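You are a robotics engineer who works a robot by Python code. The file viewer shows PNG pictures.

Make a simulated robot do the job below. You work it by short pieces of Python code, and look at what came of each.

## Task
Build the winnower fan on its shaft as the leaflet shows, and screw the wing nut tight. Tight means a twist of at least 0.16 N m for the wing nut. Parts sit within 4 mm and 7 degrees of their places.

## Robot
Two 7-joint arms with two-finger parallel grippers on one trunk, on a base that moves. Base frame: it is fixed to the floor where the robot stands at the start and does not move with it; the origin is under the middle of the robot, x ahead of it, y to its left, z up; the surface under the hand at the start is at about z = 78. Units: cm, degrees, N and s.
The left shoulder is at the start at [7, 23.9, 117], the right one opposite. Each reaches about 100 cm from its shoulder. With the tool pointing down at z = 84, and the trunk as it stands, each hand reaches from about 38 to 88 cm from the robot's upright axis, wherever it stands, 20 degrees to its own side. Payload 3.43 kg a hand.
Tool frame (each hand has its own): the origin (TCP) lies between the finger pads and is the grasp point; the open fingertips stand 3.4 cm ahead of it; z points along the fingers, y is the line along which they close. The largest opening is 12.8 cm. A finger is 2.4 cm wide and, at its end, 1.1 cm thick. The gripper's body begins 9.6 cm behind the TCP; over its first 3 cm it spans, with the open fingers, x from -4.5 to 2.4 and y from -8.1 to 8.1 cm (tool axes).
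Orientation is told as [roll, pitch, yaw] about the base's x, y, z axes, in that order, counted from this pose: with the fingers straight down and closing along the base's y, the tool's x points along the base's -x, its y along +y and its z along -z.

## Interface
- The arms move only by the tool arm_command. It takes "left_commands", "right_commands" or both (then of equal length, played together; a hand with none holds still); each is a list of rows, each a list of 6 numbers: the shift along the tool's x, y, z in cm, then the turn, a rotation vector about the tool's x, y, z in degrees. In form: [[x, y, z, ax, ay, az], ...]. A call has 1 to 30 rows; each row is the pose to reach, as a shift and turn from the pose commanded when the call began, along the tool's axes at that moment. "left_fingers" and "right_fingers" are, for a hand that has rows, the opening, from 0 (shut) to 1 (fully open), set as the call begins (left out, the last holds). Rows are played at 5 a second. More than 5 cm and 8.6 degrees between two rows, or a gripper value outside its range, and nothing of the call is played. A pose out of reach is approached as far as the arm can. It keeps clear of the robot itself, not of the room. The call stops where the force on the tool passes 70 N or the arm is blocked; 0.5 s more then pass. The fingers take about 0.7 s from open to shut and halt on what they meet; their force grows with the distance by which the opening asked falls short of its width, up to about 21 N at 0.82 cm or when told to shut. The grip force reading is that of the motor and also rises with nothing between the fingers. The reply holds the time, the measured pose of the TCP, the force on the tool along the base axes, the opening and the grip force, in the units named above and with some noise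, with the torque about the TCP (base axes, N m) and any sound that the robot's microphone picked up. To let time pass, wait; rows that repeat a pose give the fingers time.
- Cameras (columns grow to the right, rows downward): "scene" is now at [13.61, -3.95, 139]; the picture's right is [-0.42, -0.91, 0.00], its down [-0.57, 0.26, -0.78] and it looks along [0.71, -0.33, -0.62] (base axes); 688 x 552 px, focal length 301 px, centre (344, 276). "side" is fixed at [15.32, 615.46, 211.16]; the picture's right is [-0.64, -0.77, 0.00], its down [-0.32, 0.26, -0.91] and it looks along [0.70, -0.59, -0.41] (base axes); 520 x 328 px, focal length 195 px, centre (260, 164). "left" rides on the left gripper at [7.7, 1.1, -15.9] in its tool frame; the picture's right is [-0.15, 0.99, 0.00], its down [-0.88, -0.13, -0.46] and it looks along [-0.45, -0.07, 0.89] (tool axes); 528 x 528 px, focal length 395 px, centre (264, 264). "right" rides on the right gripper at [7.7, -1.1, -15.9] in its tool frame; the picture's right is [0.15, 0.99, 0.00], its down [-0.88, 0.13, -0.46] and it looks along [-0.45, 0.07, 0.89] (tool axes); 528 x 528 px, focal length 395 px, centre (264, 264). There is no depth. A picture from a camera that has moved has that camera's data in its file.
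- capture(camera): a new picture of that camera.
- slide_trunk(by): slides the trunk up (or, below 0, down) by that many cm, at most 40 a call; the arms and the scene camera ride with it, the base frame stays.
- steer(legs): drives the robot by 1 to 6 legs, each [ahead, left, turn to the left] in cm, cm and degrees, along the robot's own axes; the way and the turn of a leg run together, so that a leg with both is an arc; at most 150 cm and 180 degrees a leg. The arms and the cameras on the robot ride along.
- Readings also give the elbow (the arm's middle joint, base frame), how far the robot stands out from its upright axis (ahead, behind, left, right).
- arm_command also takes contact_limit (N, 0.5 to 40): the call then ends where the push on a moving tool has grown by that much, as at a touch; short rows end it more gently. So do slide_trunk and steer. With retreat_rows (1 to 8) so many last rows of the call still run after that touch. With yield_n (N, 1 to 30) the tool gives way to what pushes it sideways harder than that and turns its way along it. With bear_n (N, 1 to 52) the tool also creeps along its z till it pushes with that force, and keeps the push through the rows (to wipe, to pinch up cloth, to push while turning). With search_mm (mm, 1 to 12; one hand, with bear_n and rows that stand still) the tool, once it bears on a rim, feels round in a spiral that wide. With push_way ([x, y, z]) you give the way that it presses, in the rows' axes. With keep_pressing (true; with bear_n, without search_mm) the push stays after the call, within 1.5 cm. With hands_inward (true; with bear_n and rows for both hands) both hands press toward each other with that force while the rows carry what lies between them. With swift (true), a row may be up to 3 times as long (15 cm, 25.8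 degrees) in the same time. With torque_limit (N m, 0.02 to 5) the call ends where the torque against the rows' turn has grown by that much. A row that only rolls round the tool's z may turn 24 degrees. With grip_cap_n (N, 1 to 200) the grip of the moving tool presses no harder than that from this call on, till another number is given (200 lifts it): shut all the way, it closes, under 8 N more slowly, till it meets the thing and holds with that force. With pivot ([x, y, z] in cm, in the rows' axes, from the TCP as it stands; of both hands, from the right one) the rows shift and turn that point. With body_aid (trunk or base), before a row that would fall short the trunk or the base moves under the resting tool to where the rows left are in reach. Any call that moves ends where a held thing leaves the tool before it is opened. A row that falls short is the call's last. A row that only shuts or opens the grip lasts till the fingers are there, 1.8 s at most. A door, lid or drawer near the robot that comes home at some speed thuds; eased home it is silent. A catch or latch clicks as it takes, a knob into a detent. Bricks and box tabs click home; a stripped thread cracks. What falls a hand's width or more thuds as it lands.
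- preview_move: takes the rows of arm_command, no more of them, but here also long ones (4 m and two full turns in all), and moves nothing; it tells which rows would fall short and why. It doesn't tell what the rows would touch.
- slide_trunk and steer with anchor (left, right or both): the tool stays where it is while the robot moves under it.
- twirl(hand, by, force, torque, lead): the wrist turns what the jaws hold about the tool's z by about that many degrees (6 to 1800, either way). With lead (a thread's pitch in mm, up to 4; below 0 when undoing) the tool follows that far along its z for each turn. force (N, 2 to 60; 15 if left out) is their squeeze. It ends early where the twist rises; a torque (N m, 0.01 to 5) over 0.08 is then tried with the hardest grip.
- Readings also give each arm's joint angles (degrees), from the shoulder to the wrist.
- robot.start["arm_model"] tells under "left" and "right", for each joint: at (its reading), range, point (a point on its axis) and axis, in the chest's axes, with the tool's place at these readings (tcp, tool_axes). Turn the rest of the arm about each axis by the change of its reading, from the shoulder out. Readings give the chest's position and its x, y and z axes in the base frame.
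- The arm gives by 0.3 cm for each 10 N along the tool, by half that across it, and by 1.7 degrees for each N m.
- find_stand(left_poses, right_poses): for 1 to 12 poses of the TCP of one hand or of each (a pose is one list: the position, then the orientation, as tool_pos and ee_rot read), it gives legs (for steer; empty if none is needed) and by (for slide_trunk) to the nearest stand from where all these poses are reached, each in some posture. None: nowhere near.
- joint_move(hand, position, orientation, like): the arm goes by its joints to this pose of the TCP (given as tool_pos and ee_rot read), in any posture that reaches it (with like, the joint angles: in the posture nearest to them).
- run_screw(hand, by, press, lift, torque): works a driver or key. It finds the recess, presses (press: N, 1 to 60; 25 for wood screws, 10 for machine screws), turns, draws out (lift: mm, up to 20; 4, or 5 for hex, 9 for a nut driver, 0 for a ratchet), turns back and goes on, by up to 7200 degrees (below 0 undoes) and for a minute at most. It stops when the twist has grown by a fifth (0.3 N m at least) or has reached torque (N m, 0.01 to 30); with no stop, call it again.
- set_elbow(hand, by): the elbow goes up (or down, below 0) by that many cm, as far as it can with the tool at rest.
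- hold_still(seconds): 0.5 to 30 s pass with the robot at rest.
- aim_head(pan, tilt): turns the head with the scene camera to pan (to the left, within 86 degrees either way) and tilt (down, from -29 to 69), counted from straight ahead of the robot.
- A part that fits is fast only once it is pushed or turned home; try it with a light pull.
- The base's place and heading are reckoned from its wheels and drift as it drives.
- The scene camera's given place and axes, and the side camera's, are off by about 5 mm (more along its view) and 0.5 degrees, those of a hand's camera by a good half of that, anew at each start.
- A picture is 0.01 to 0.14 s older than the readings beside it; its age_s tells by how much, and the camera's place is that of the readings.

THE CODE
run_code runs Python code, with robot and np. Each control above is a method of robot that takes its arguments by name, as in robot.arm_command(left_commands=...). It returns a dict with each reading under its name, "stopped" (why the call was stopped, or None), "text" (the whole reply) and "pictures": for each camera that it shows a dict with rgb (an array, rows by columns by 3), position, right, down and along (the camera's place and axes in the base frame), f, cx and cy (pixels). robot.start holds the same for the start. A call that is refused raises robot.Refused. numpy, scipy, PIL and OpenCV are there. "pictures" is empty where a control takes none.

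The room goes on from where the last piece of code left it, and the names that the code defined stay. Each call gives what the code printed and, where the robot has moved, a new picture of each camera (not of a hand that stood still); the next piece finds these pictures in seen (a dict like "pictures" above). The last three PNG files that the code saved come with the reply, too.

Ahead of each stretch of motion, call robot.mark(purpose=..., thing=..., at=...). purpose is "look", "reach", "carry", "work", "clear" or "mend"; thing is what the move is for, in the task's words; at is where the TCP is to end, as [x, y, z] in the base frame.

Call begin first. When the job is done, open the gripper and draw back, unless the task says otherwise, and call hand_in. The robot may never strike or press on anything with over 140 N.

Request:
begin()

```text
The code runs in /workdir/runs/start0.
clock: 0.0
left_tool_pos: [65.94, -2.57, 106.06]
left_ee_rot: [0.0, 0.1, 0.0]
left_ft_force: [-0.5, -0.7, 0.8]
left_wrist_torque: [-0.01, 0.01, 0.01]
left_grip_width: 12.78
left_gripper_force: 0.1
left_joint angles: [96.5, 7.7, -79.3, 73.7, -87.1, 102.8, -113.1]
left_elbow: [49.71, 26.55, 122.39]
right_tool_pos: [44.05, -39.89, 108.48]
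right_ee_rot: [0.1, 0.1, 0.0]
right_ft_force: [-0.2, -0.1, -0.3]
right_wrist_torque: [0.02, -0.02, 0.02]
right_grip_width: 12.81
right_gripper_force: 0.0
right_joint angles: [-16.4, 123.2, 22.0, 123.6, -61.8, 74.9, -138.9]
right_elbow: [16.95, -58.73, 139.35]
trunk travel left (down, up): [-65.0, 29.0]
robot x, y, heading: [0.21, -0.08, 0.0]
stands out: [71.0, 29.9, 33.9, 68.2]
chest position: [0.5, -0.12, 116.89]
chest axes: [[1.0, 0.0, -0.0038], [0.0, 1.0, 0.0017], [0.0038, -0.0017, 1.0]]
head pan, tilt: [-24.7, 38.3]
at 0 s; pictures: scene, right, left, side
```

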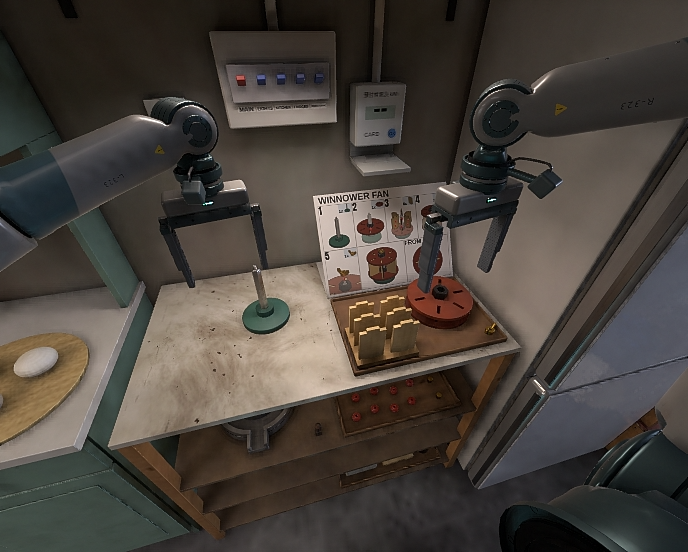

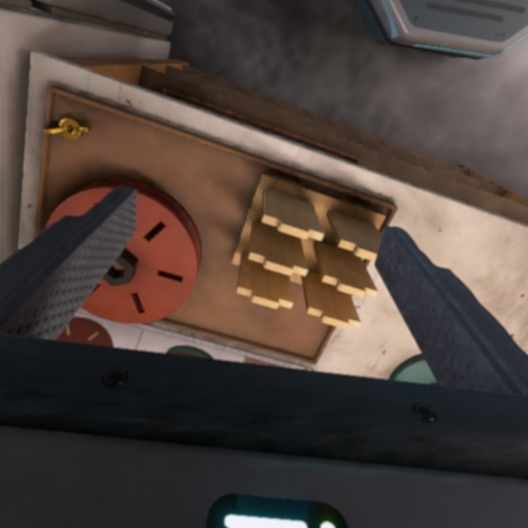

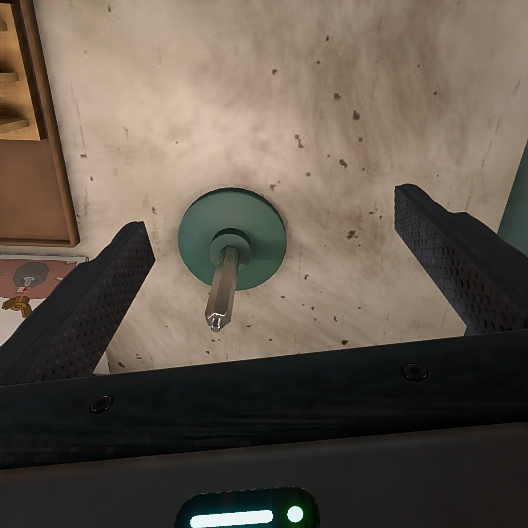

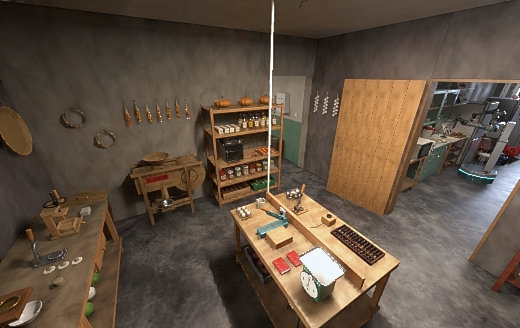

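```python
from PIL import Image
import numpy as np, cv2, os
print(os.getcwd())
S=robot.start
print(S.keys())
P=S['pictures']
for k,v in P.items():
    print(k,{a:(b if a!='rgb' else b.shape) for a,b in v.items()})
def crop(p,box,s,name):
    im=Image.fromarray(p['rgb'] if isinstance(p,dict) else p).crop(box)
    im=im.resize((int(im.width*s),int(im.height*s)),Image.BICUBIC); im.save(name)
crop(P['scene'],(300,175,470,305),7,'a.png')
crop(P['scene'],(320,260,530,390),5,'b.png')
print(S['arm_model'])
```

```text
/workdir/runs/start0
dict_keys(['stopped', 'text', 'clock', 'left_tool_pos', 'left_ee_rot', 'left_ft_force', 'left_wrist_torque', 'left_grip_width', 'left_gripper_force', 'left_joint angles', 'left_elbow', 'right_tool_pos', 'right_ee_rot', 'right_ft_force', 'right_wrist_torque', 'right_grip_width', 'right_gripper_force', 'right_joint angles', 'right_elbow', 'trunk travel left (down, up)', 'robot x, y, heading', 'stands out', 'chest position', 'chest axes', 'head pan, tilt', 'pictures', 'arm_model'])
scene {'position': array([ 13.61,  -3.95, 139.  ]), 'right': array([-4.176e-01, -9.087e-01,  1.000e-04]), 'down': array([-0.5659,  0.26  , -0.7824]), 'along': array([ 0.7109, -0.3267, -0.6228]), 'f': 301.2, 'cx': 344.0, 'cy': 276.0, 'age_s': 0.045, 'rgb': (552, 688, 3)}
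right {'position': array([ 36.4 , -41.14, 124.4 ]), 'right': array([-1.483e-01,  9.889e-01,  6.000e-04]), 'down': array([0.8807, 0.1317, 0.455 ]), 'along': array([ 0.4499,  0.068 , -0.8905]), 'f': 394.8, 'cx': 264.0, 'cy': 264.0, 'age_s': 0.032, 'rgb': (528, 528, 3)}
left {'position': array([ 58.06,  -1.55, 122.02]), 'right': array([0.1476, 0.989 , 0.0015]), 'down': array([ 0.8807, -0.1321,  0.4548]), 'along': array([ 0.45  , -0.0658, -0.8906]), 'f': 394.8, 'cx': 264.0, 'cy': 264.0, 'age_s': 0.039, 'rgb': (528, 528, 3)}
side {'position': array([ 15.32, 615.46, 211.16]), 'right': array([-0.6426, -0.7662,  0.    ]), 'down': array([-0.3159,  0.2649, -0.911 ]), 'along': array([ 0.6981, -0.5854, -0.4123]), 'f': 195.3, 'cx': 260.0, 'cy': 164.0, 'age_s': 0.042, 'rgb': (328, 520, 3)}
{'left': {'at': [96.48, 7.66, -79.29, 73.65, -87.12, 102.77, -113.09], 'range': [[-66.0, 170.0], [-23.0, 147.0], [-147.0, 147.0], [2.0, 144.0], [-164.0, 164.0], [-115.0, 115.0], [-172.0, 172.0]], 'point': [[6.55, 16.53, 0.03], [6.55, 24.14, 0.02], [19.2, 25.86, 1.5], [49.07, 26.68, 5.62], [56.16, 18.34, 8.23], [64.88, -2.18, 13.4], [64.92, -2.2, 7.9]], 'axis': [[0.0, -1.0, 0.0017], [-0.1166, 0.0017, 0.9932], [-0.9843, -0.1335, -0.1153], [0.1392, -0.1858, -0.9727], [-0.3811, 0.8966, -0.2258], [0.9199, 0.3922, 0.0051], [-0.0066, 0.0024, 1.0]], 'slides': [False, False, False, False, False, False, False], 'tcp': [65.04, -2.24, -10.2], 'tool_axes': [[-1.0, -0.0001, -0.0066], [-0.0001, 1.0, -0.0024], [0.0066, -0.0024, -1.0]]}, 'right': {'at': [-16.41, 123.2, 22.01, 123.64, -61.76, 74.91, -138.92], 'range': [[-66.0, 170.0], [-23.0, 147.0], [-147.0, 147.0], [2.0, 144.0], [-164.0, 164.0], [-115.0, 115.0], [-172.0, 172.0]], 'point': [[6.55, -16.13, 0.09], [6.55, -23.75, 0.1], [8.51, -34.49, 6.88], [16.29, -58.88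, 22.83], [26.33, -53.96, 21.57], [43.02, -39.45, 15.69], [43.06, -39.46, 10.19]], 'axis': [[0.0, -1.0, 0.0017], [-0.9603, 0.0005, 0.2789], [0.1527, -0.8358, 0.5273], [-0.1436, 0.5091, 0.8486], [0.7295, 0.6339, -0.2569], [-0.6571, 0.7538, -0.0059], [0.0066, -0.0021, -1.0]], 'slides': [False, False, False, False, False, False, False], 'tcp': [43.18, -39.5, -7.91], 'tool_axes': [[-1.0, -0.0001, -0.0066], [-0.0001, 1.0, -0.0021], [0.0066, -0.0021, -1.0]]}}
at 0 s; pictures: a.png, b.png
```

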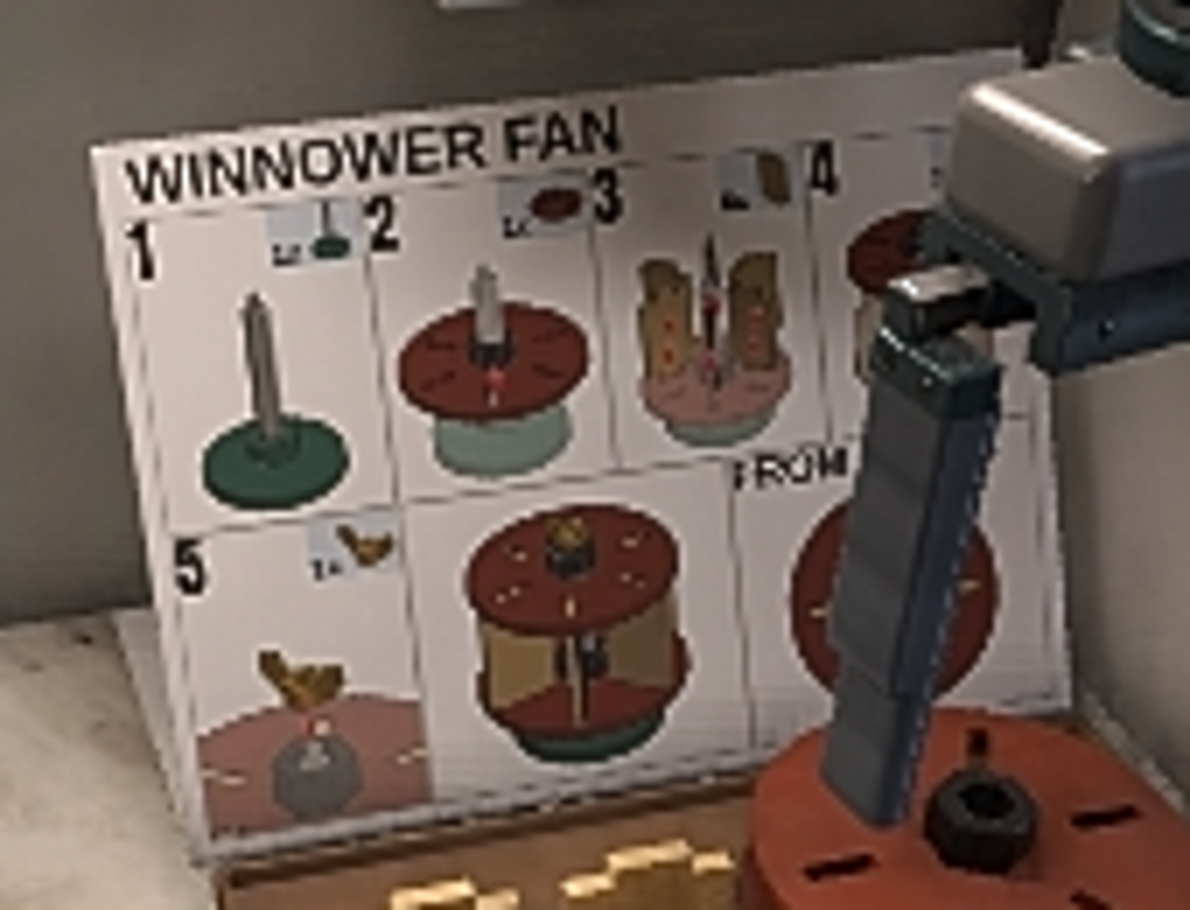

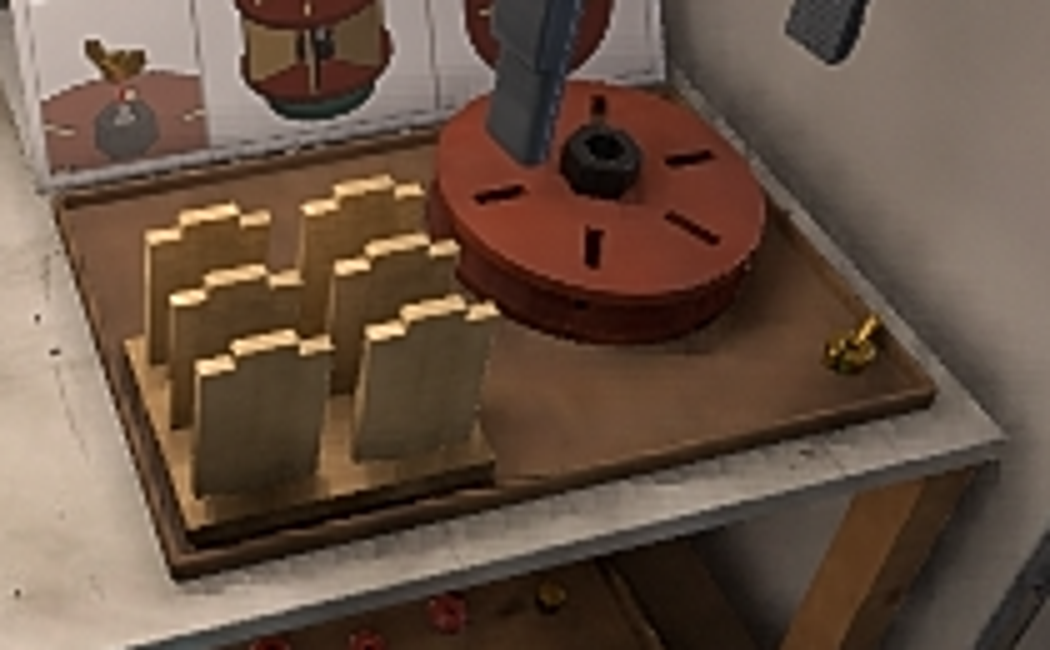

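```python
crop(P['right'],(20,80,280,380),4,'a.png')
crop(P['right'],(220,150,420,380),5,'b.png')
crop(P['left'],(160,170,310,350),6,'c.png')
def ray(p,u,v):
    d=p['along']+p['right']*(u-p['cx'])/p['f']+p['down']*(v-p['cy'])/p['f']
    return np.array(p['position'],float),d/np.linalg.norm(d)
def onz(p,u,v,z):
    o,d=ray(p,u,v); return o+d*(z-o[2])/d[2]
def proj(p,X):
    X=np.asarray(X,float)-p['position']
    z=X@p['along']; return np.stack([p['cx']+p['f']*(X@p['right'])/z,p['cy']+p['f']*(X@p['down'])/z],-1)
def tri(*obs):
    A=np.zeros((3,3));b=np.zeros(3)
    for p,u,v in obs:
        o,d=ray(p,u,v);M=np.eye(3)-np.outer(d,d);A+=M;b+=M@o
    X=np.linalg.solve(A,b)
    return X,[np.round(proj(p,X)-[u,v],1) for p,u,v in obs]
print(tri((P['scene'],255.5,266),(P['left'],215,327)))
print(tri((P['scene'],491,330),(P['right'],69,128)))
print(tri((P['scene'],440.5,290),(P['right'],118,268)))
for u,v in [(108,447),(521,349),(160,286),(355,375),(507,339),(331,299)]:
    print(onz(P['scene'],u,v,78))
```

```text
(array([77.73113507, -8.91853673, 94.00936402]), [array([-0.7,  0.5]), array([-2.,  1.])])
(array([ 46.10849002, -61.82596024,  77.93947971]), [array([-0.2, -0.1]), array([-0.2, -0.4])])
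(array([ 59.91463053, -54.7733998 ,  83.69463957]), [array([-0.2, -0.2]), array([-0.2, -0.6])])
[54.5879678  26.51403027 78.        ]
[ 38.265093   -63.84736488  78.        ]
[102.66220617  18.33588092  78.        ]
[ 48.93935334 -22.97372739  78.        ]
[ 42.04237829 -63.21882797  78.        ]
[ 74.89256849 -27.86795416  78.        ]
at 0 s; pictures: a.png, b.png, c.png
```

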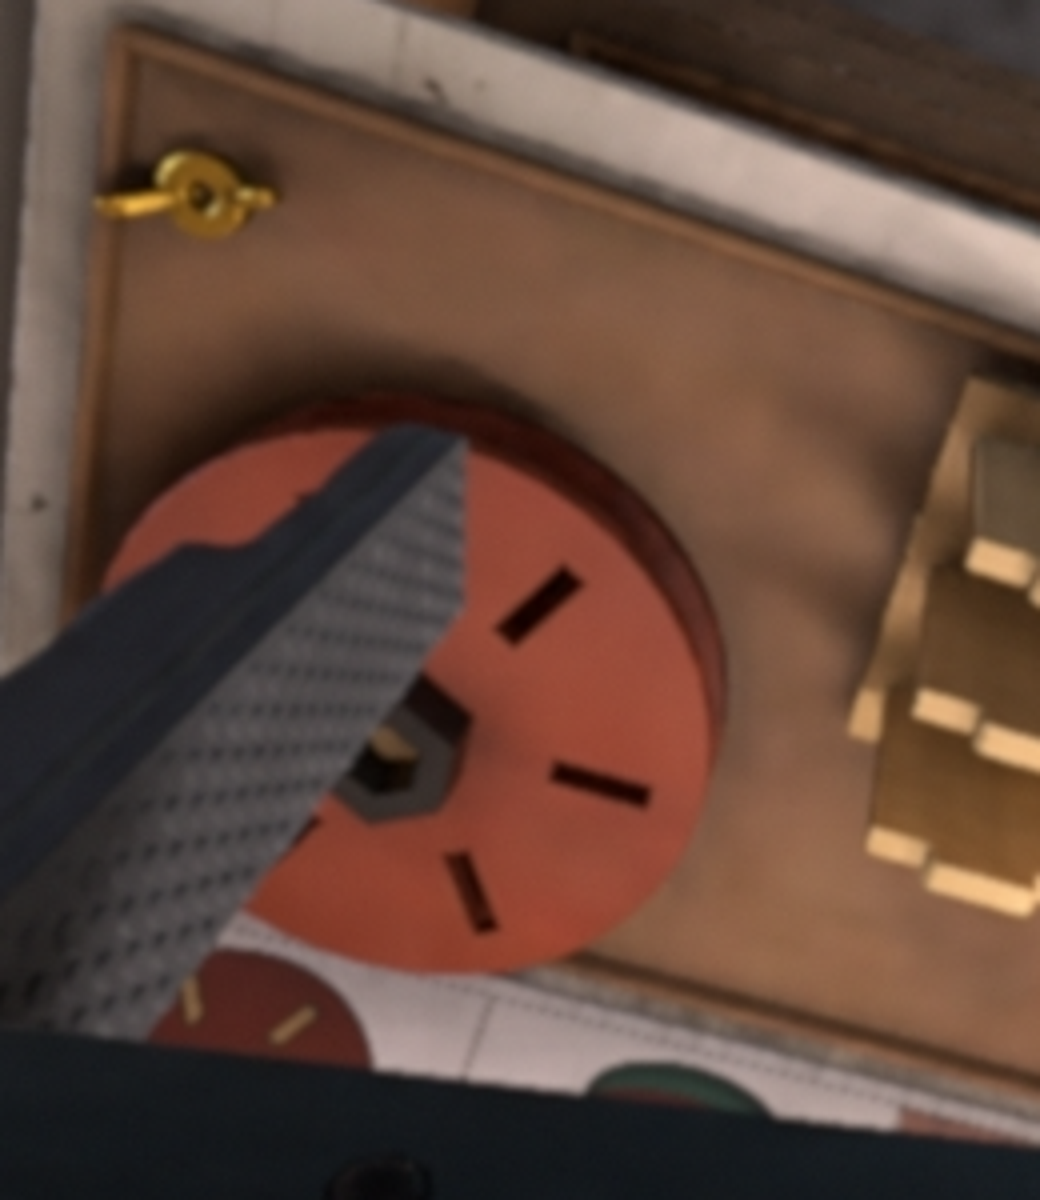

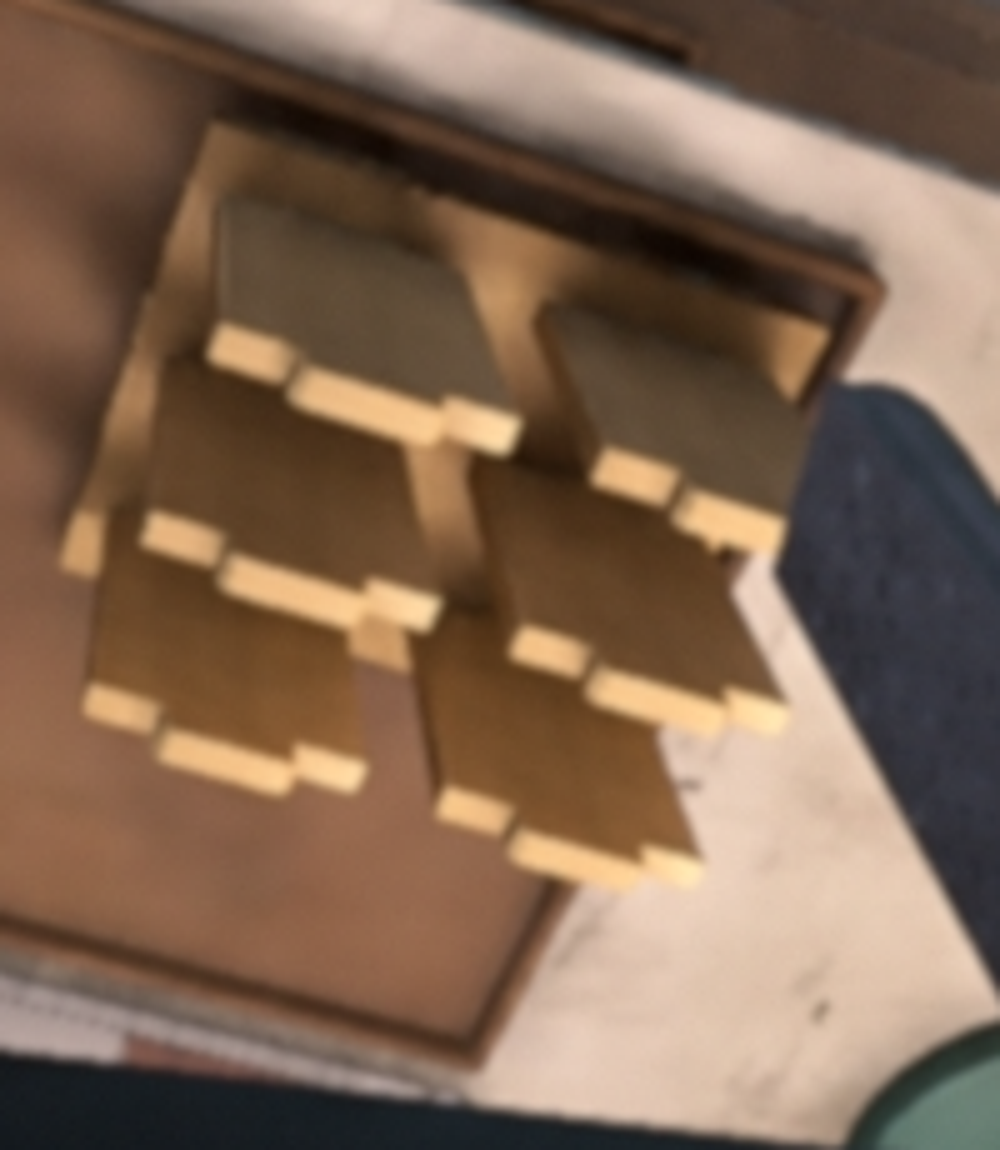

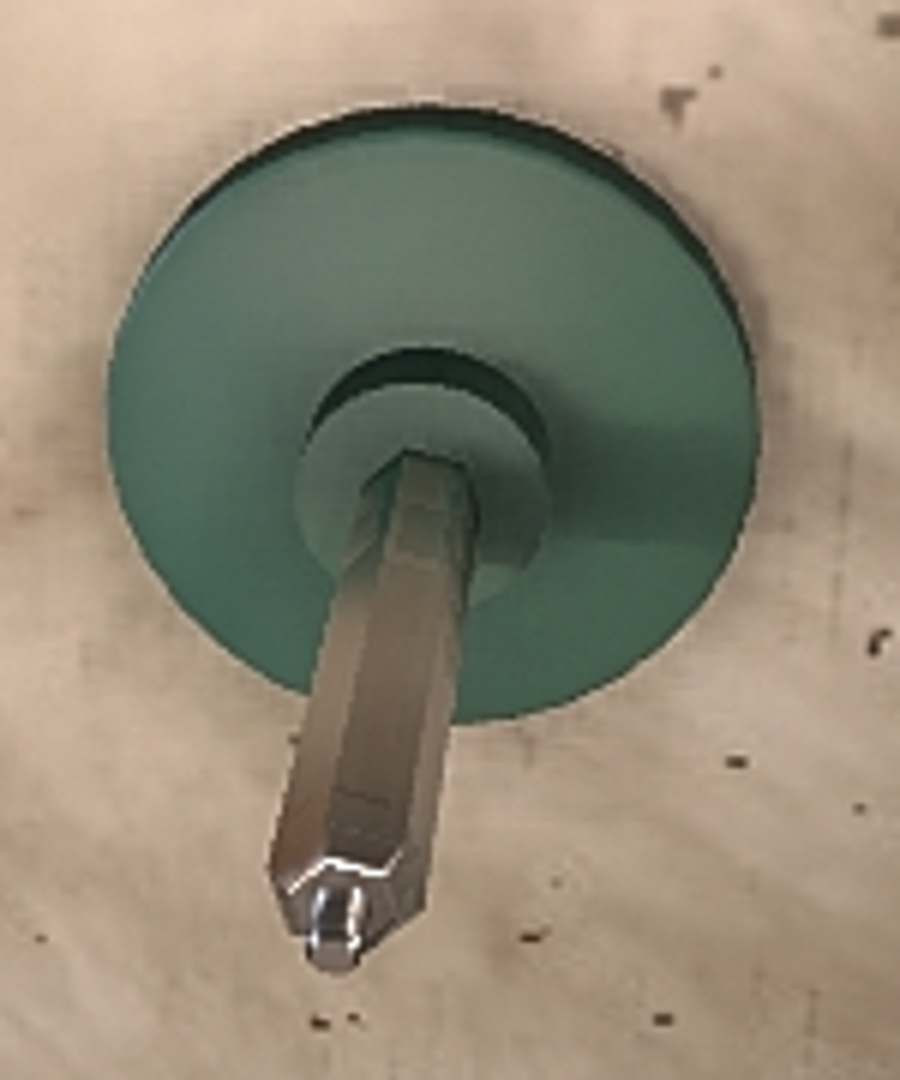

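```python
import time
def cap(c,n=4):
    ps=[robot.capture(camera=c)['pictures'][c] for i in range(n)]
    p=dict(ps[-1]); p['rgb']=np.clip(np.mean([q['rgb'].astype(float) for q in ps],0)+.5,0,255).astype(np.uint8)
    for k in ('position','right','down','along'):
        p[k]=np.mean([q[k] for q in ps],0)
    p['all']=[{k:q[k] for k in ('position','right','down','along')} for q in ps]
    return p
r=robot.capture(camera='left'); print(r.keys()); print(r['text'])
S0=cap('scene',6);L0=cap('left',6);R0=cap('right',6)
for p in (S0,L0,R0):
    print(np.std([a['position'] for a in p['all']],0),np.std([a['along'] for a in p['all']],0),p['position'])
crop(S0,(225,250,305,345),11,'a.png')
crop(S0,(305,185,460,300),8,'b.png')
crop(S0,(335,270,510,380),7,'c.png')
```

```text
dict_keys(['stopped', 'text', 'taken', 'pictures'])
taken
[0.0000000e+00 4.4408921e-16 0.0000000e+00] [0.00000000e+00 0.00000000e+00 1.11022302e-16] [ 13.61  -3.95 139.  ]
[0. 0. 0.] [0.00000000e+00 1.38777878e-17 0.00000000e+00] [ 58.06  -1.55 122.02]
[0.00000000e+00 7.10542736e-15 1.42108547e-14] [0. 0. 0.] [ 36.4  -41.14 124.4 ]
at 0 s; pictures: a.png, b.png, c.png
```

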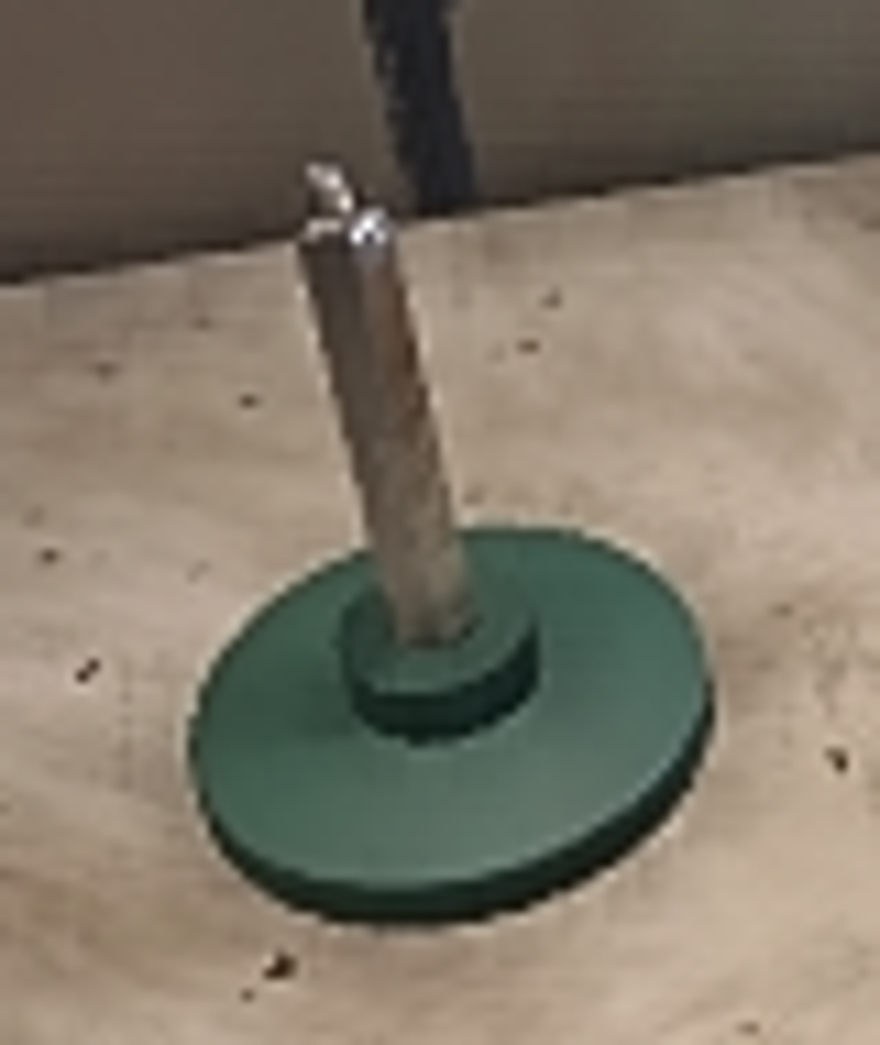

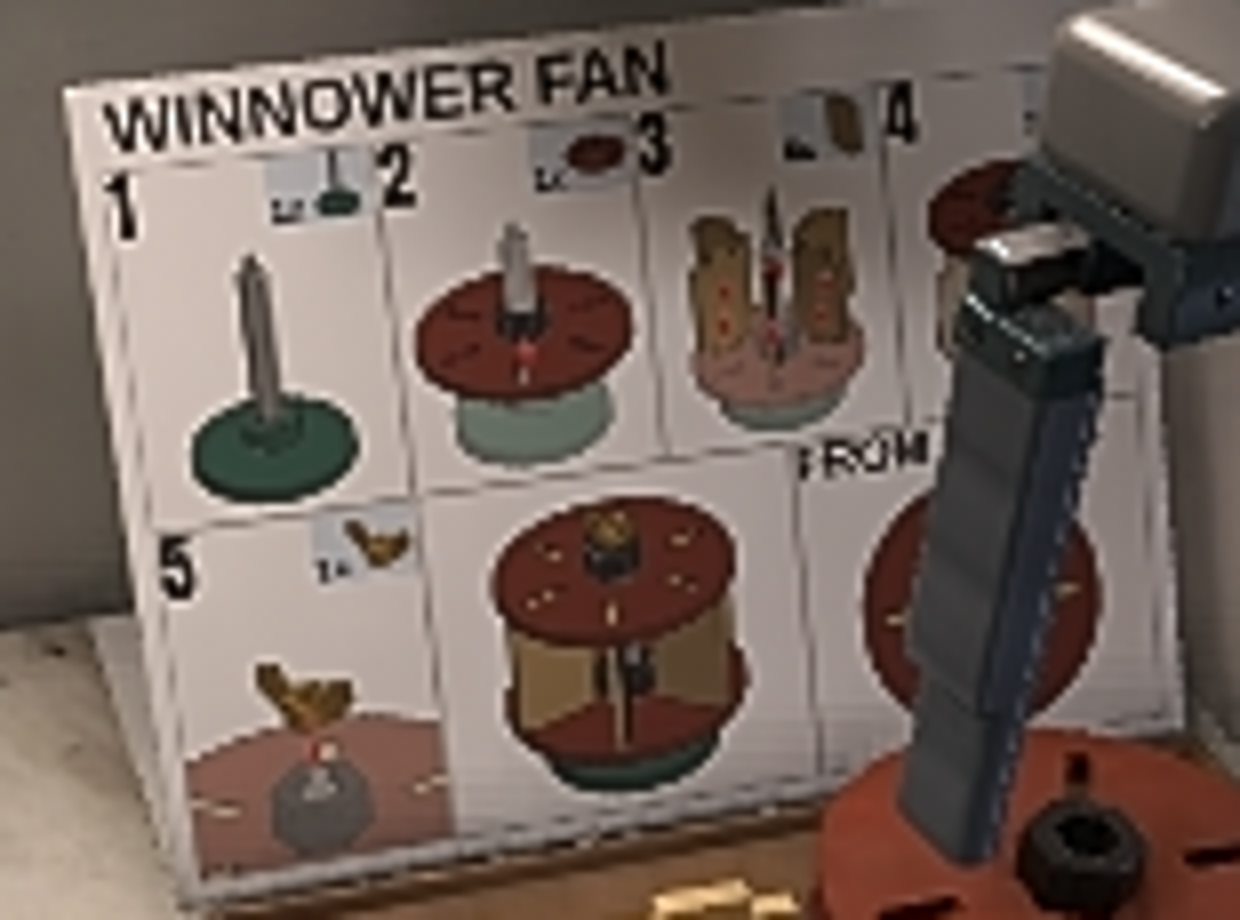

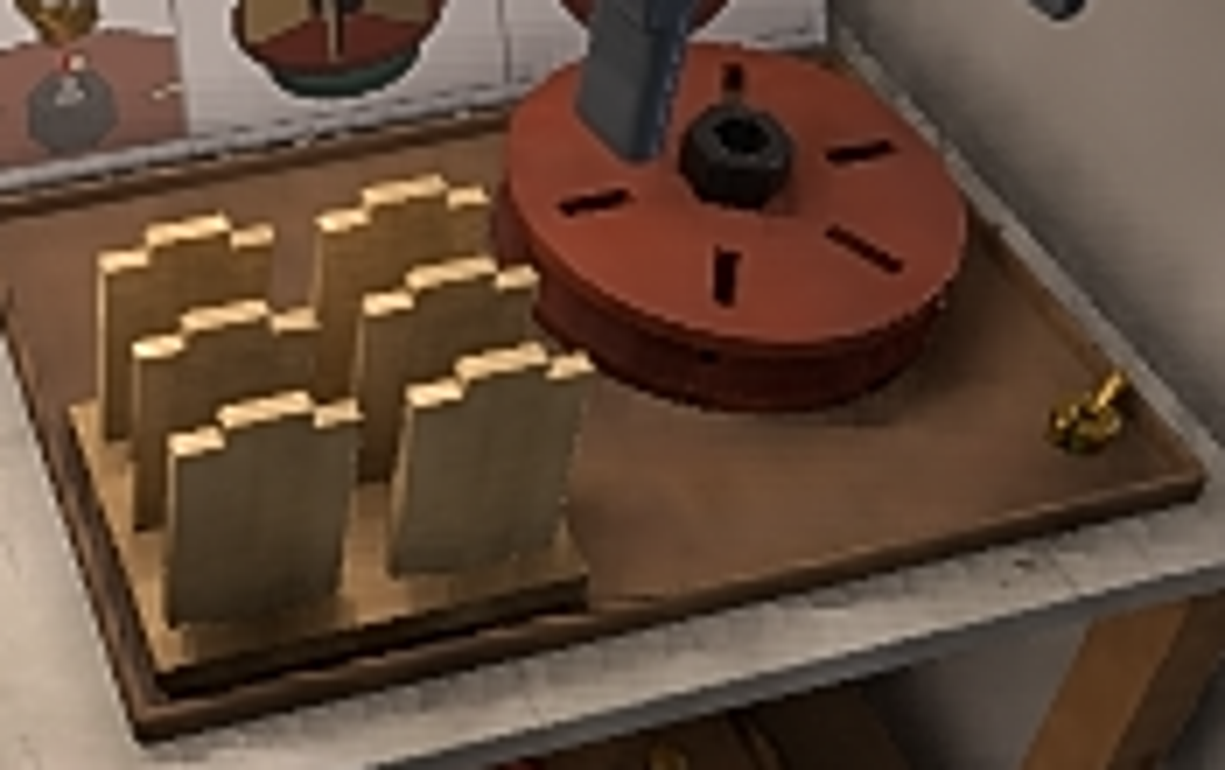

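```python
np.set_printoptions(precision=2,suppress=True,linewidth=150)
print('tip',tri((S0,254.3,265.3),(L0,215.5,329.2)))
print('collar',tri((S0,264.8,307.5),(L0,230.3,252.8)))
print('base',tri((S0,266.1,314.3),(L0,232.2,240.8)))
for s,r in [((406.7,321.4),(293,231)),((399.6,308.9),(278.6,268.6)),((392.9,297.1),(265.4,302.4)),((367.1,315),(351.4,290)),((361.7,302.9),(335.6,322))]:
    print('vane',tri((S0,*s),(R0,*r)))
sc=lambda X,Y:(335+X/7,270+Y/7)
rc=lambda X,Y:(20+X/4,80+Y/4)
rb=lambda X,Y:(220+X/5,150+Y/5)
print('slot',tri((S0,*sc(727,277)),(R0,*rc(540,605))))
print('slot',tri((S0,*sc(594,202)),(R0,*rc(600,785))))
print('hub',tri((S0,*sc(737,135)),(R0,*rc(380,760))))
print('nut',tri((S0,*sc(1082,422)),(R0,*rc(202,197))))
print('wing',tri((S0,*sc(1120,378)),(R0,*rc(103,207))))
print('sh1',tri((S0,*sc(592,365)),(R0,*rb(212,340))))
print('sh2',tri((S0,*sc(405,398)),(R0,*rb(517,437))))
print('rack',tri((S0,*sc(587,570)),(R0,*rb(215,122))))
print('tray',tri((S0,*sc(1203,475)),(R0,*rc(115,28))))
print('tray',tri((S0,*sc(137,725)),(R0,*rb(885,280))))
print('table',tri((S0,521,348.5),(R0,31,52)))
for u,v in [(160+107/6,170+420/6),(160+760/6,170+430/6)]: print(onz(L0,u,v,78.5))
for u,v in [(160+294/6,170+495/6),(160+551/6,170+500/6)]: print(onz(L0,u,v,80))
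for u,v in [(160+270/6,170+865/6),(160+428/6,170+905/6)]: print(onz(L0,u,v,91.5))
```

```text
tip (array([77.67, -8.74, 94.39]), [array([-0.4,  0.3]), array([-1.1,  0.6])])
collar (array([77.35, -8.7 , 79.92]), [array([-1.1,  0.6]), array([-2.6,  0.9])])
base (array([76.73, -8.55, 77.85]), [array([-1.2,  0.7]), array([-2.9,  0.9])])
vane (array([ 50.26, -36.23,  88.81]), [array([-0.5, -0.4]), array([-0.3, -1.4])])
vane (array([ 54.42, -36.96,  88.83]), [array([-0.7, -0.8]), array([-0.4, -2.3])])
vane (array([ 58.55, -37.69,  88.91]), [array([-0.6, -0.8]), array([-0.4, -2.4])])
vane (array([ 55.77, -29.04,  88.91]), [array([-0.6, -0.7]), array([-0.4, -2. ])])
vane (array([ 59.89, -29.76,  88.94]), [array([-0.6, -0.9]), array([-0.3, -2.3])])
slot (array([ 55.52, -51.15,  81.58]), [array([-0.5, -0.3]), array([-0.4, -1.2])])
slot (array([ 61.35, -49.2 ,  81.39]), [array([-0.5, -0.5]), array([-0.3, -1.4])])
hub (array([ 60.46, -55.24,  83.34]), [array([-0.2, -0.1]), array([-0.1, -0.5])])
nut (array([ 46.35, -61.81,  77.55]), [array([0.1, 0. ]), array([0.1, 0.1])])
wing (array([ 46.95, -64.19,  78.28]), [array([0.4, 0.1]), array([0.6, 0.8])])
sh1 (array([ 49.63, -39.35,  87.88]), [array([-0.8, -0.7]), array([-0.6, -2.4])])
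sh2 (array([ 50.79, -32.99,  88.  ]), [array([-0.5, -0.5]), array([-0.3, -1.6])])
rack (array([ 47.72, -39.56,  79.15]), [array([-0.3, -0.2]), array([-0.2, -0.7])])
tray (array([ 42.24, -63.52,  78.04]), [array([0.5, 0.1]), array([0.8, 1. ])])
tray (array([ 49.24, -22.88,  78.42]), [array([-0.5, -0.5]), array([-0.3, -1.3])])
table (array([ 39.21, -66.18,  75.82]), [array([0.3, 0.1]), array([0.6, 0.7])])
[ 75.32 -14.51  78.5 ]
[77.47 -1.62 78.5 ]
[ 76.83 -10.83  80.  ]
[77.68 -5.86 80.  ]
[77.84 -9.99 91.5 ]
[78.94 -7.71 91.5 ]
at 0 s; pictures: none, as the robot has not moved
```

```python
from PIL import ImageDraw
def ortho(p,c,half,z,res=900,grid=1.0):
    # picture: up = +x, left = +y
    t=(np.arange(res)+.5)/res*2*half-half
    X=c[0]-t[:,None]+0*t[None,:]; Y=c[1]-t[None,:]+0*t[:,None]
    uv=proj(p,np.stack([X,Y,0*X+z],-1)).astype(np.float32)-.5
    im=cv2.remap(p['rgb'],uv[...,0],uv[...,1],cv2.INTER_CUBIC)
    im=Image.fromarray(im); d=ImageDraw.Draw(im)
    if grid:
        for gx in np.arange(np.ceil((c[0]-half)/grid)*grid,c[0]+half,grid):
            v=(c[0]-gx+half)/(2*half)*res; d.line([(0,v),(12,v)],fill=(0,255,255)); d.text((14,v-5),'%g'%gx,fill=(0,255,255))
        for gy in np.arange(np.ceil((c[1]-half)/grid)*grid,c[1]+half,grid):
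            u=(c[1]-gy+half)/(2*half)*res; d.line([(u,0),(u,12)],fill=(0,255,255)); d.text((u-8,14),'%g'%gy,fill=(0,255,255))
    return im
def side_by(ims,name):
    W=sum(i.width for i in ims);H=max(i.height for i in ims);o=Image.new('RGB',(W,H));x=0
    for i in ims:o.paste(i,(x,0));x+=i.width
    o.save(name)
def gam(p,g=0.6):
    q=dict(p);q['rgb']=(255*(p['rgb']/255.)**g).astype(np.uint8);return q
side_by([ortho(gam(S0),(60.5,-55.2),11,81.5,700,2),ortho(gam(R0),(60.5,-55.2),11,81.5,700,2)],'a.png')
side_by([ortho(gam(S0),(60.5,-55.2),4,83.3,700),ortho(gam(R0),(60.5,-55.2),4,83.3,700)],'b.png')
side_by([ortho(gam(L0),(77.3,-8.4),3,80,700),ortho(gam(L0),(77.8,-8.6),3,92,700)],'c.png')
for u,v,z in [(470,487,0),(470,487,8),(458,467,0),(535,380,60)]: print(onz(S0,u,v,z))
print(onz(R0,170,40,76.5),onz(R0,170,40,60),onz(R0,170,40,0))
```

```text
[ 30.2  -66.24   0.  ]
[ 29.25 -62.66   8.  ]
[ 37.71 -66.78   0.  ]
[ 35.79 -75.9   60.  ]
[ 35.8  -51.24  76.5 ] [ 35.59 -54.72  60.  ] [ 34.83 -67.36   0.  ]
at 0 s; pictures: a.png, b.png, c.png
```

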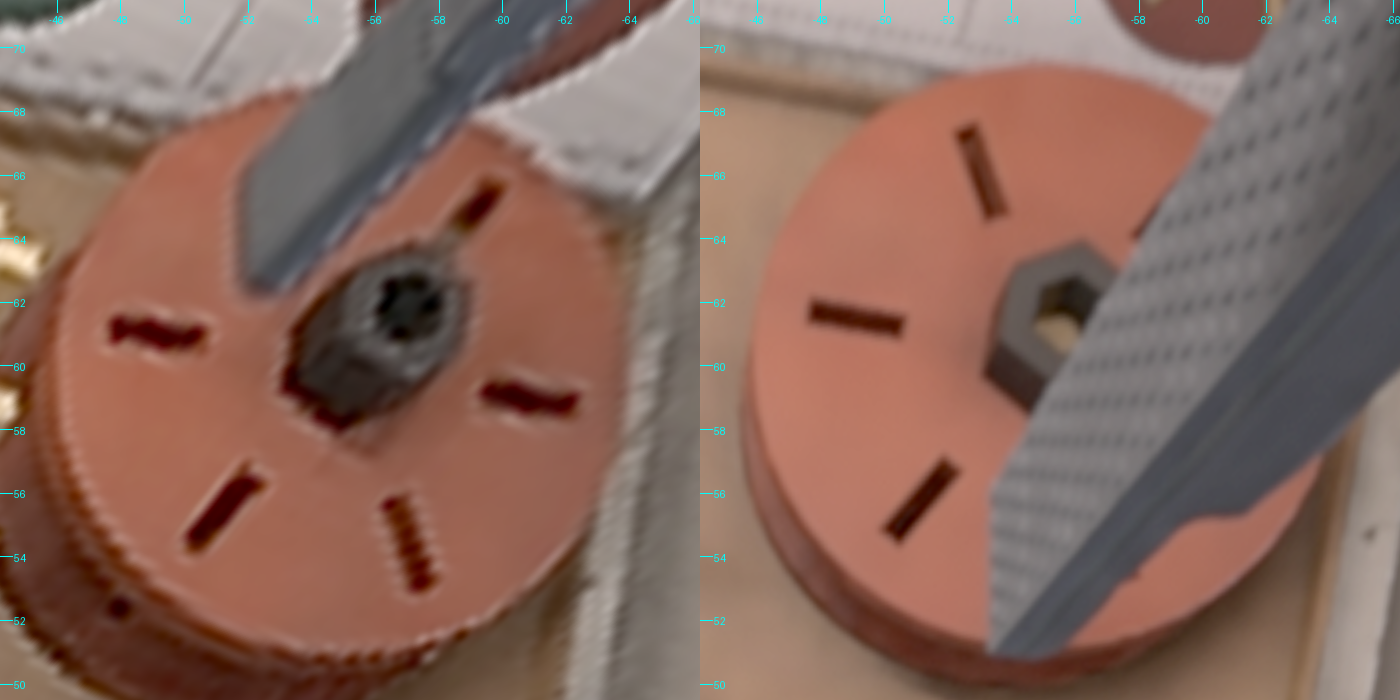

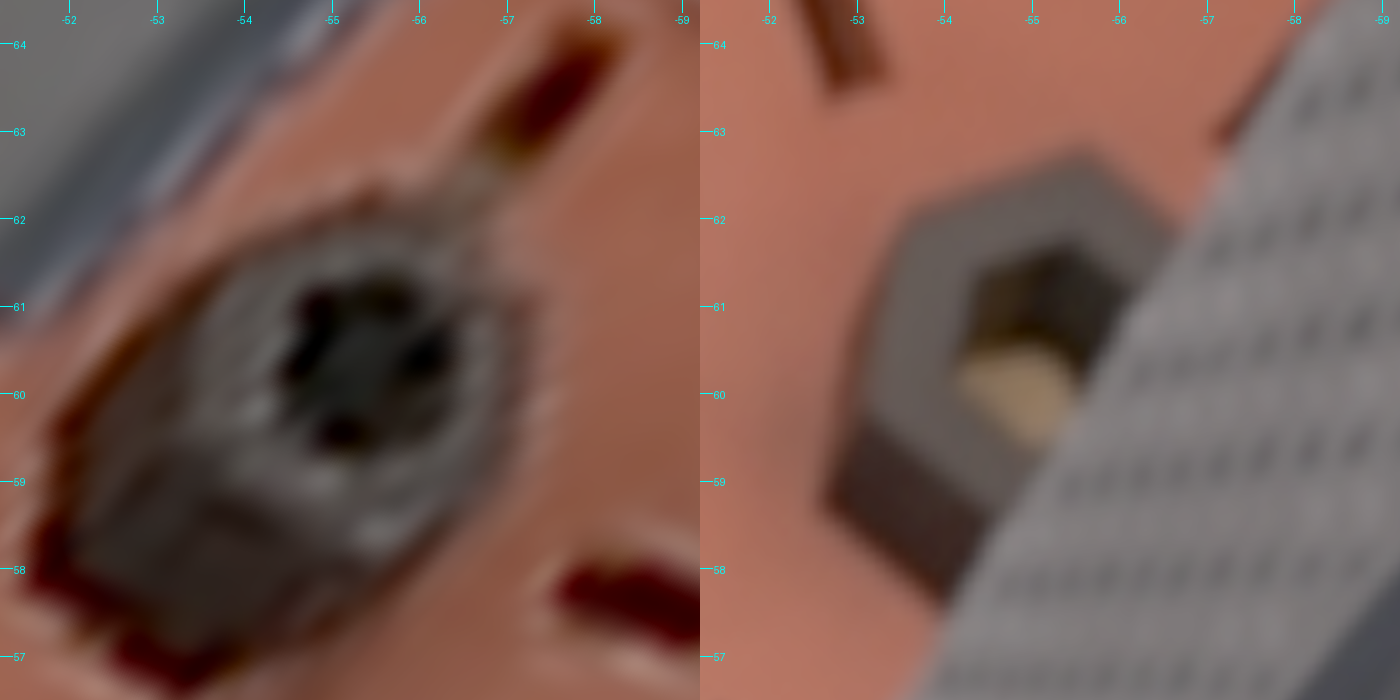

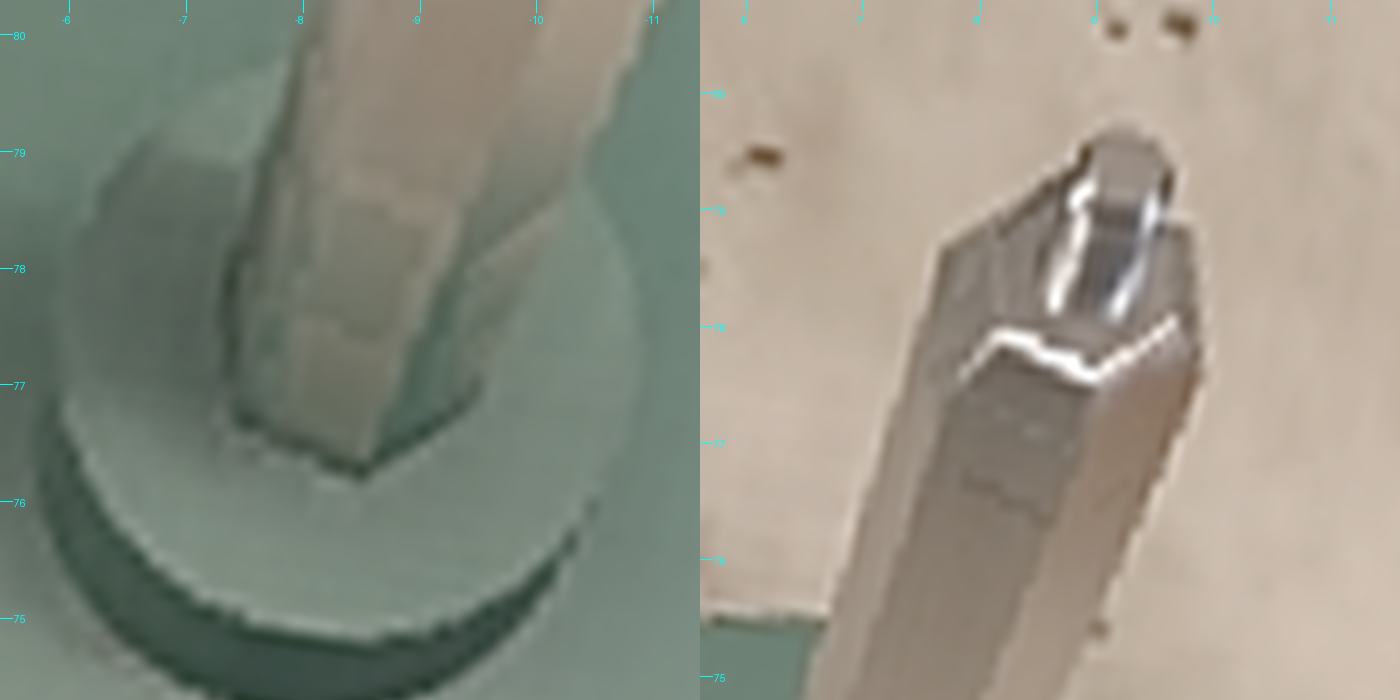

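```python
from scipy.spatial.transform import Rotation as Rot, Slerp
from scipy.optimize import least_squares
RD=np.diag([-1.,1,-1])
def R_of(rpy): return Rot.from_euler('xyz',rpy,degrees=True).as_matrix()@RD
def rpy_of(R): return Rot.from_matrix(R@RD.T).as_euler('xyz',degrees=True)
def Rz(a): return Rot.from_euler('z',a,degrees=True).as_matrix()
def Ry(a): return Rot.from_euler('y',a,degrees=True).as_matrix()
def Rx(a): return Rot.from_euler('x',a,degrees=True).as_matrix()
def Rt(yaw,tilt=0): # tilt>0: camera swings over the fingertips
    return Rz(yaw)@Ry(tilt)@RD
ST=dict(S)
def pose(h,r=None):
    r=r or ST; return np.array(r[h+'_tool_pos'],float),R_of(r[h+'_ee_rot'])
def rel(p0,R0_,p,R): return list(R0_.T@(p-p0))+list(Rot.from_matrix(R0_.T@R).as_rotvec(degrees=True))
def FK(h,q,r=None):
    r=r or ST; m=S['arm_model'][h]; R=np.eye(3);t=np.zeros(3);pts=[]
    for i in range(7):
        a=np.array(m['axis'][i]);a=a/np.linalg.norm(a);c=np.array(m['point'][i]);pts.append(R@c+t)
        Ri=Rot.from_rotvec(a*np.radians(q[i]-m['at'][i])).as_matrix(); t=R@(c-Ri@c)+t;R=R@Ri
    C=np.array(r['chest axes']).T;c0=np.array(r['chest position'])
    return C@(R@np.array(m['tcp'])+t)+c0, C@R@np.array(m['tool_axes']).T, [C@x+c0 for x in pts]
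print(FK('right',ST['right_joint angles']))
p0,Rr=pose('right')
Rg=Rt(-129,20); print(Rg)
tip=np.array([60.4,-55.2,82.0]); tcp=tip-3.4*Rg[:,2]
rows=[rel(p0,Rr,p0+(tcp-p0)*s,Rt(-129*s,20*s)) for s in (.25,.5,.75,1)]
r=robot.preview_move(right_commands=rows); print(r)
```

```text
(array([ 43.68, -39.63, 108.76]), array([[-1.,  0.,  0.],
       [ 0.,  1., -0.],
       [-0., -0., -1.]]), [array([  7.05, -16.25, 116.93]), array([  7.05, -23.87, 116.92]), array([  9.03, -34.62, 123.68]), array([ 16.87, -59.04, 139.56]), array([ 26.91, -54.12, 138.27]), array([ 43.59, -39.61, 132.36]), array([ 43.62, -39.62, 126.86])])
[[ 0.59  0.78  0.22]
 [ 0.73 -0.63  0.27]
 [ 0.34  0.   -0.94]]
{'stopped': None, 'text': 'every row is in reach', 'every row is in reach': '', 'pictures': {}}
at 0 s; pictures: scene, side
```

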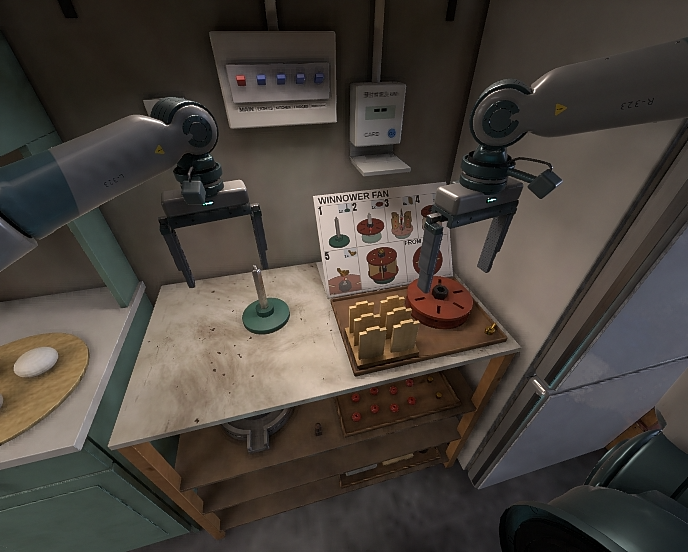

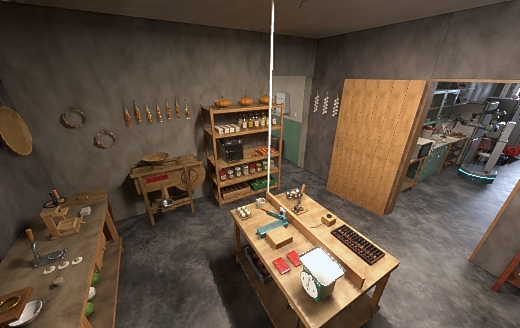

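```python
crop(cap('side',4),(410,90,520,200),9,'a.png')
sd=P['side']
print(proj(sd,np.array([[0,0,0],[0,40,0],[30,40,0],[55,30,0],[0,60,0]])))
for z in (80,85,90): print(z,onz(S0,80,452,z),onz(S0,143,282,z),onz(S0,128,306,z))
print(onz(S0,200,530,0),onz(S0,220,540,0),onz(R0,380,42,22),onz(R0,520,57,22))
Rv=Rt(-100)
poses=[[83,-6,89,0,0,-86],[50.3,-36.2,89,0,0,-100],[46.3,-61.8,81,0,0,-77],[60,-55,85]+list(rpy_of(Rt(-189,20)))]
print(robot.find_stand(right_poses=poses))
```

```text
[[475.32 179.28]
 [473.03 185.16]
 [454.09 179.87]
 [440.61 174.56]
 [471.79 188.35]]
80 [54.37 30.01 80.  ] [104.02  22.38  80.  ] [93.93 25.59 80.  ]
85 [50.92 27.13 85.  ] [96.35 20.15 85.  ] [87.12 23.08 85.  ]
90 [47.47 24.25 90.  ] [88.69 17.91 90.  ] [80.31 20.58 90.  ]
[60.57 31.49  0.  ] [54.7  25.29  0.  ] [ 28.46 -15.72  22.  ] [26.6  16.94 22.  ]
{'stopped': None, 'text': 'legs: [[15.0, 15.0, 0.0]]\nby: 0.0', 'legs': [[15.0, 15.0, 0.0]], 'by': 0.0, 'pictures': {}}
at 0 s; pictures: scene, side, a.png
```

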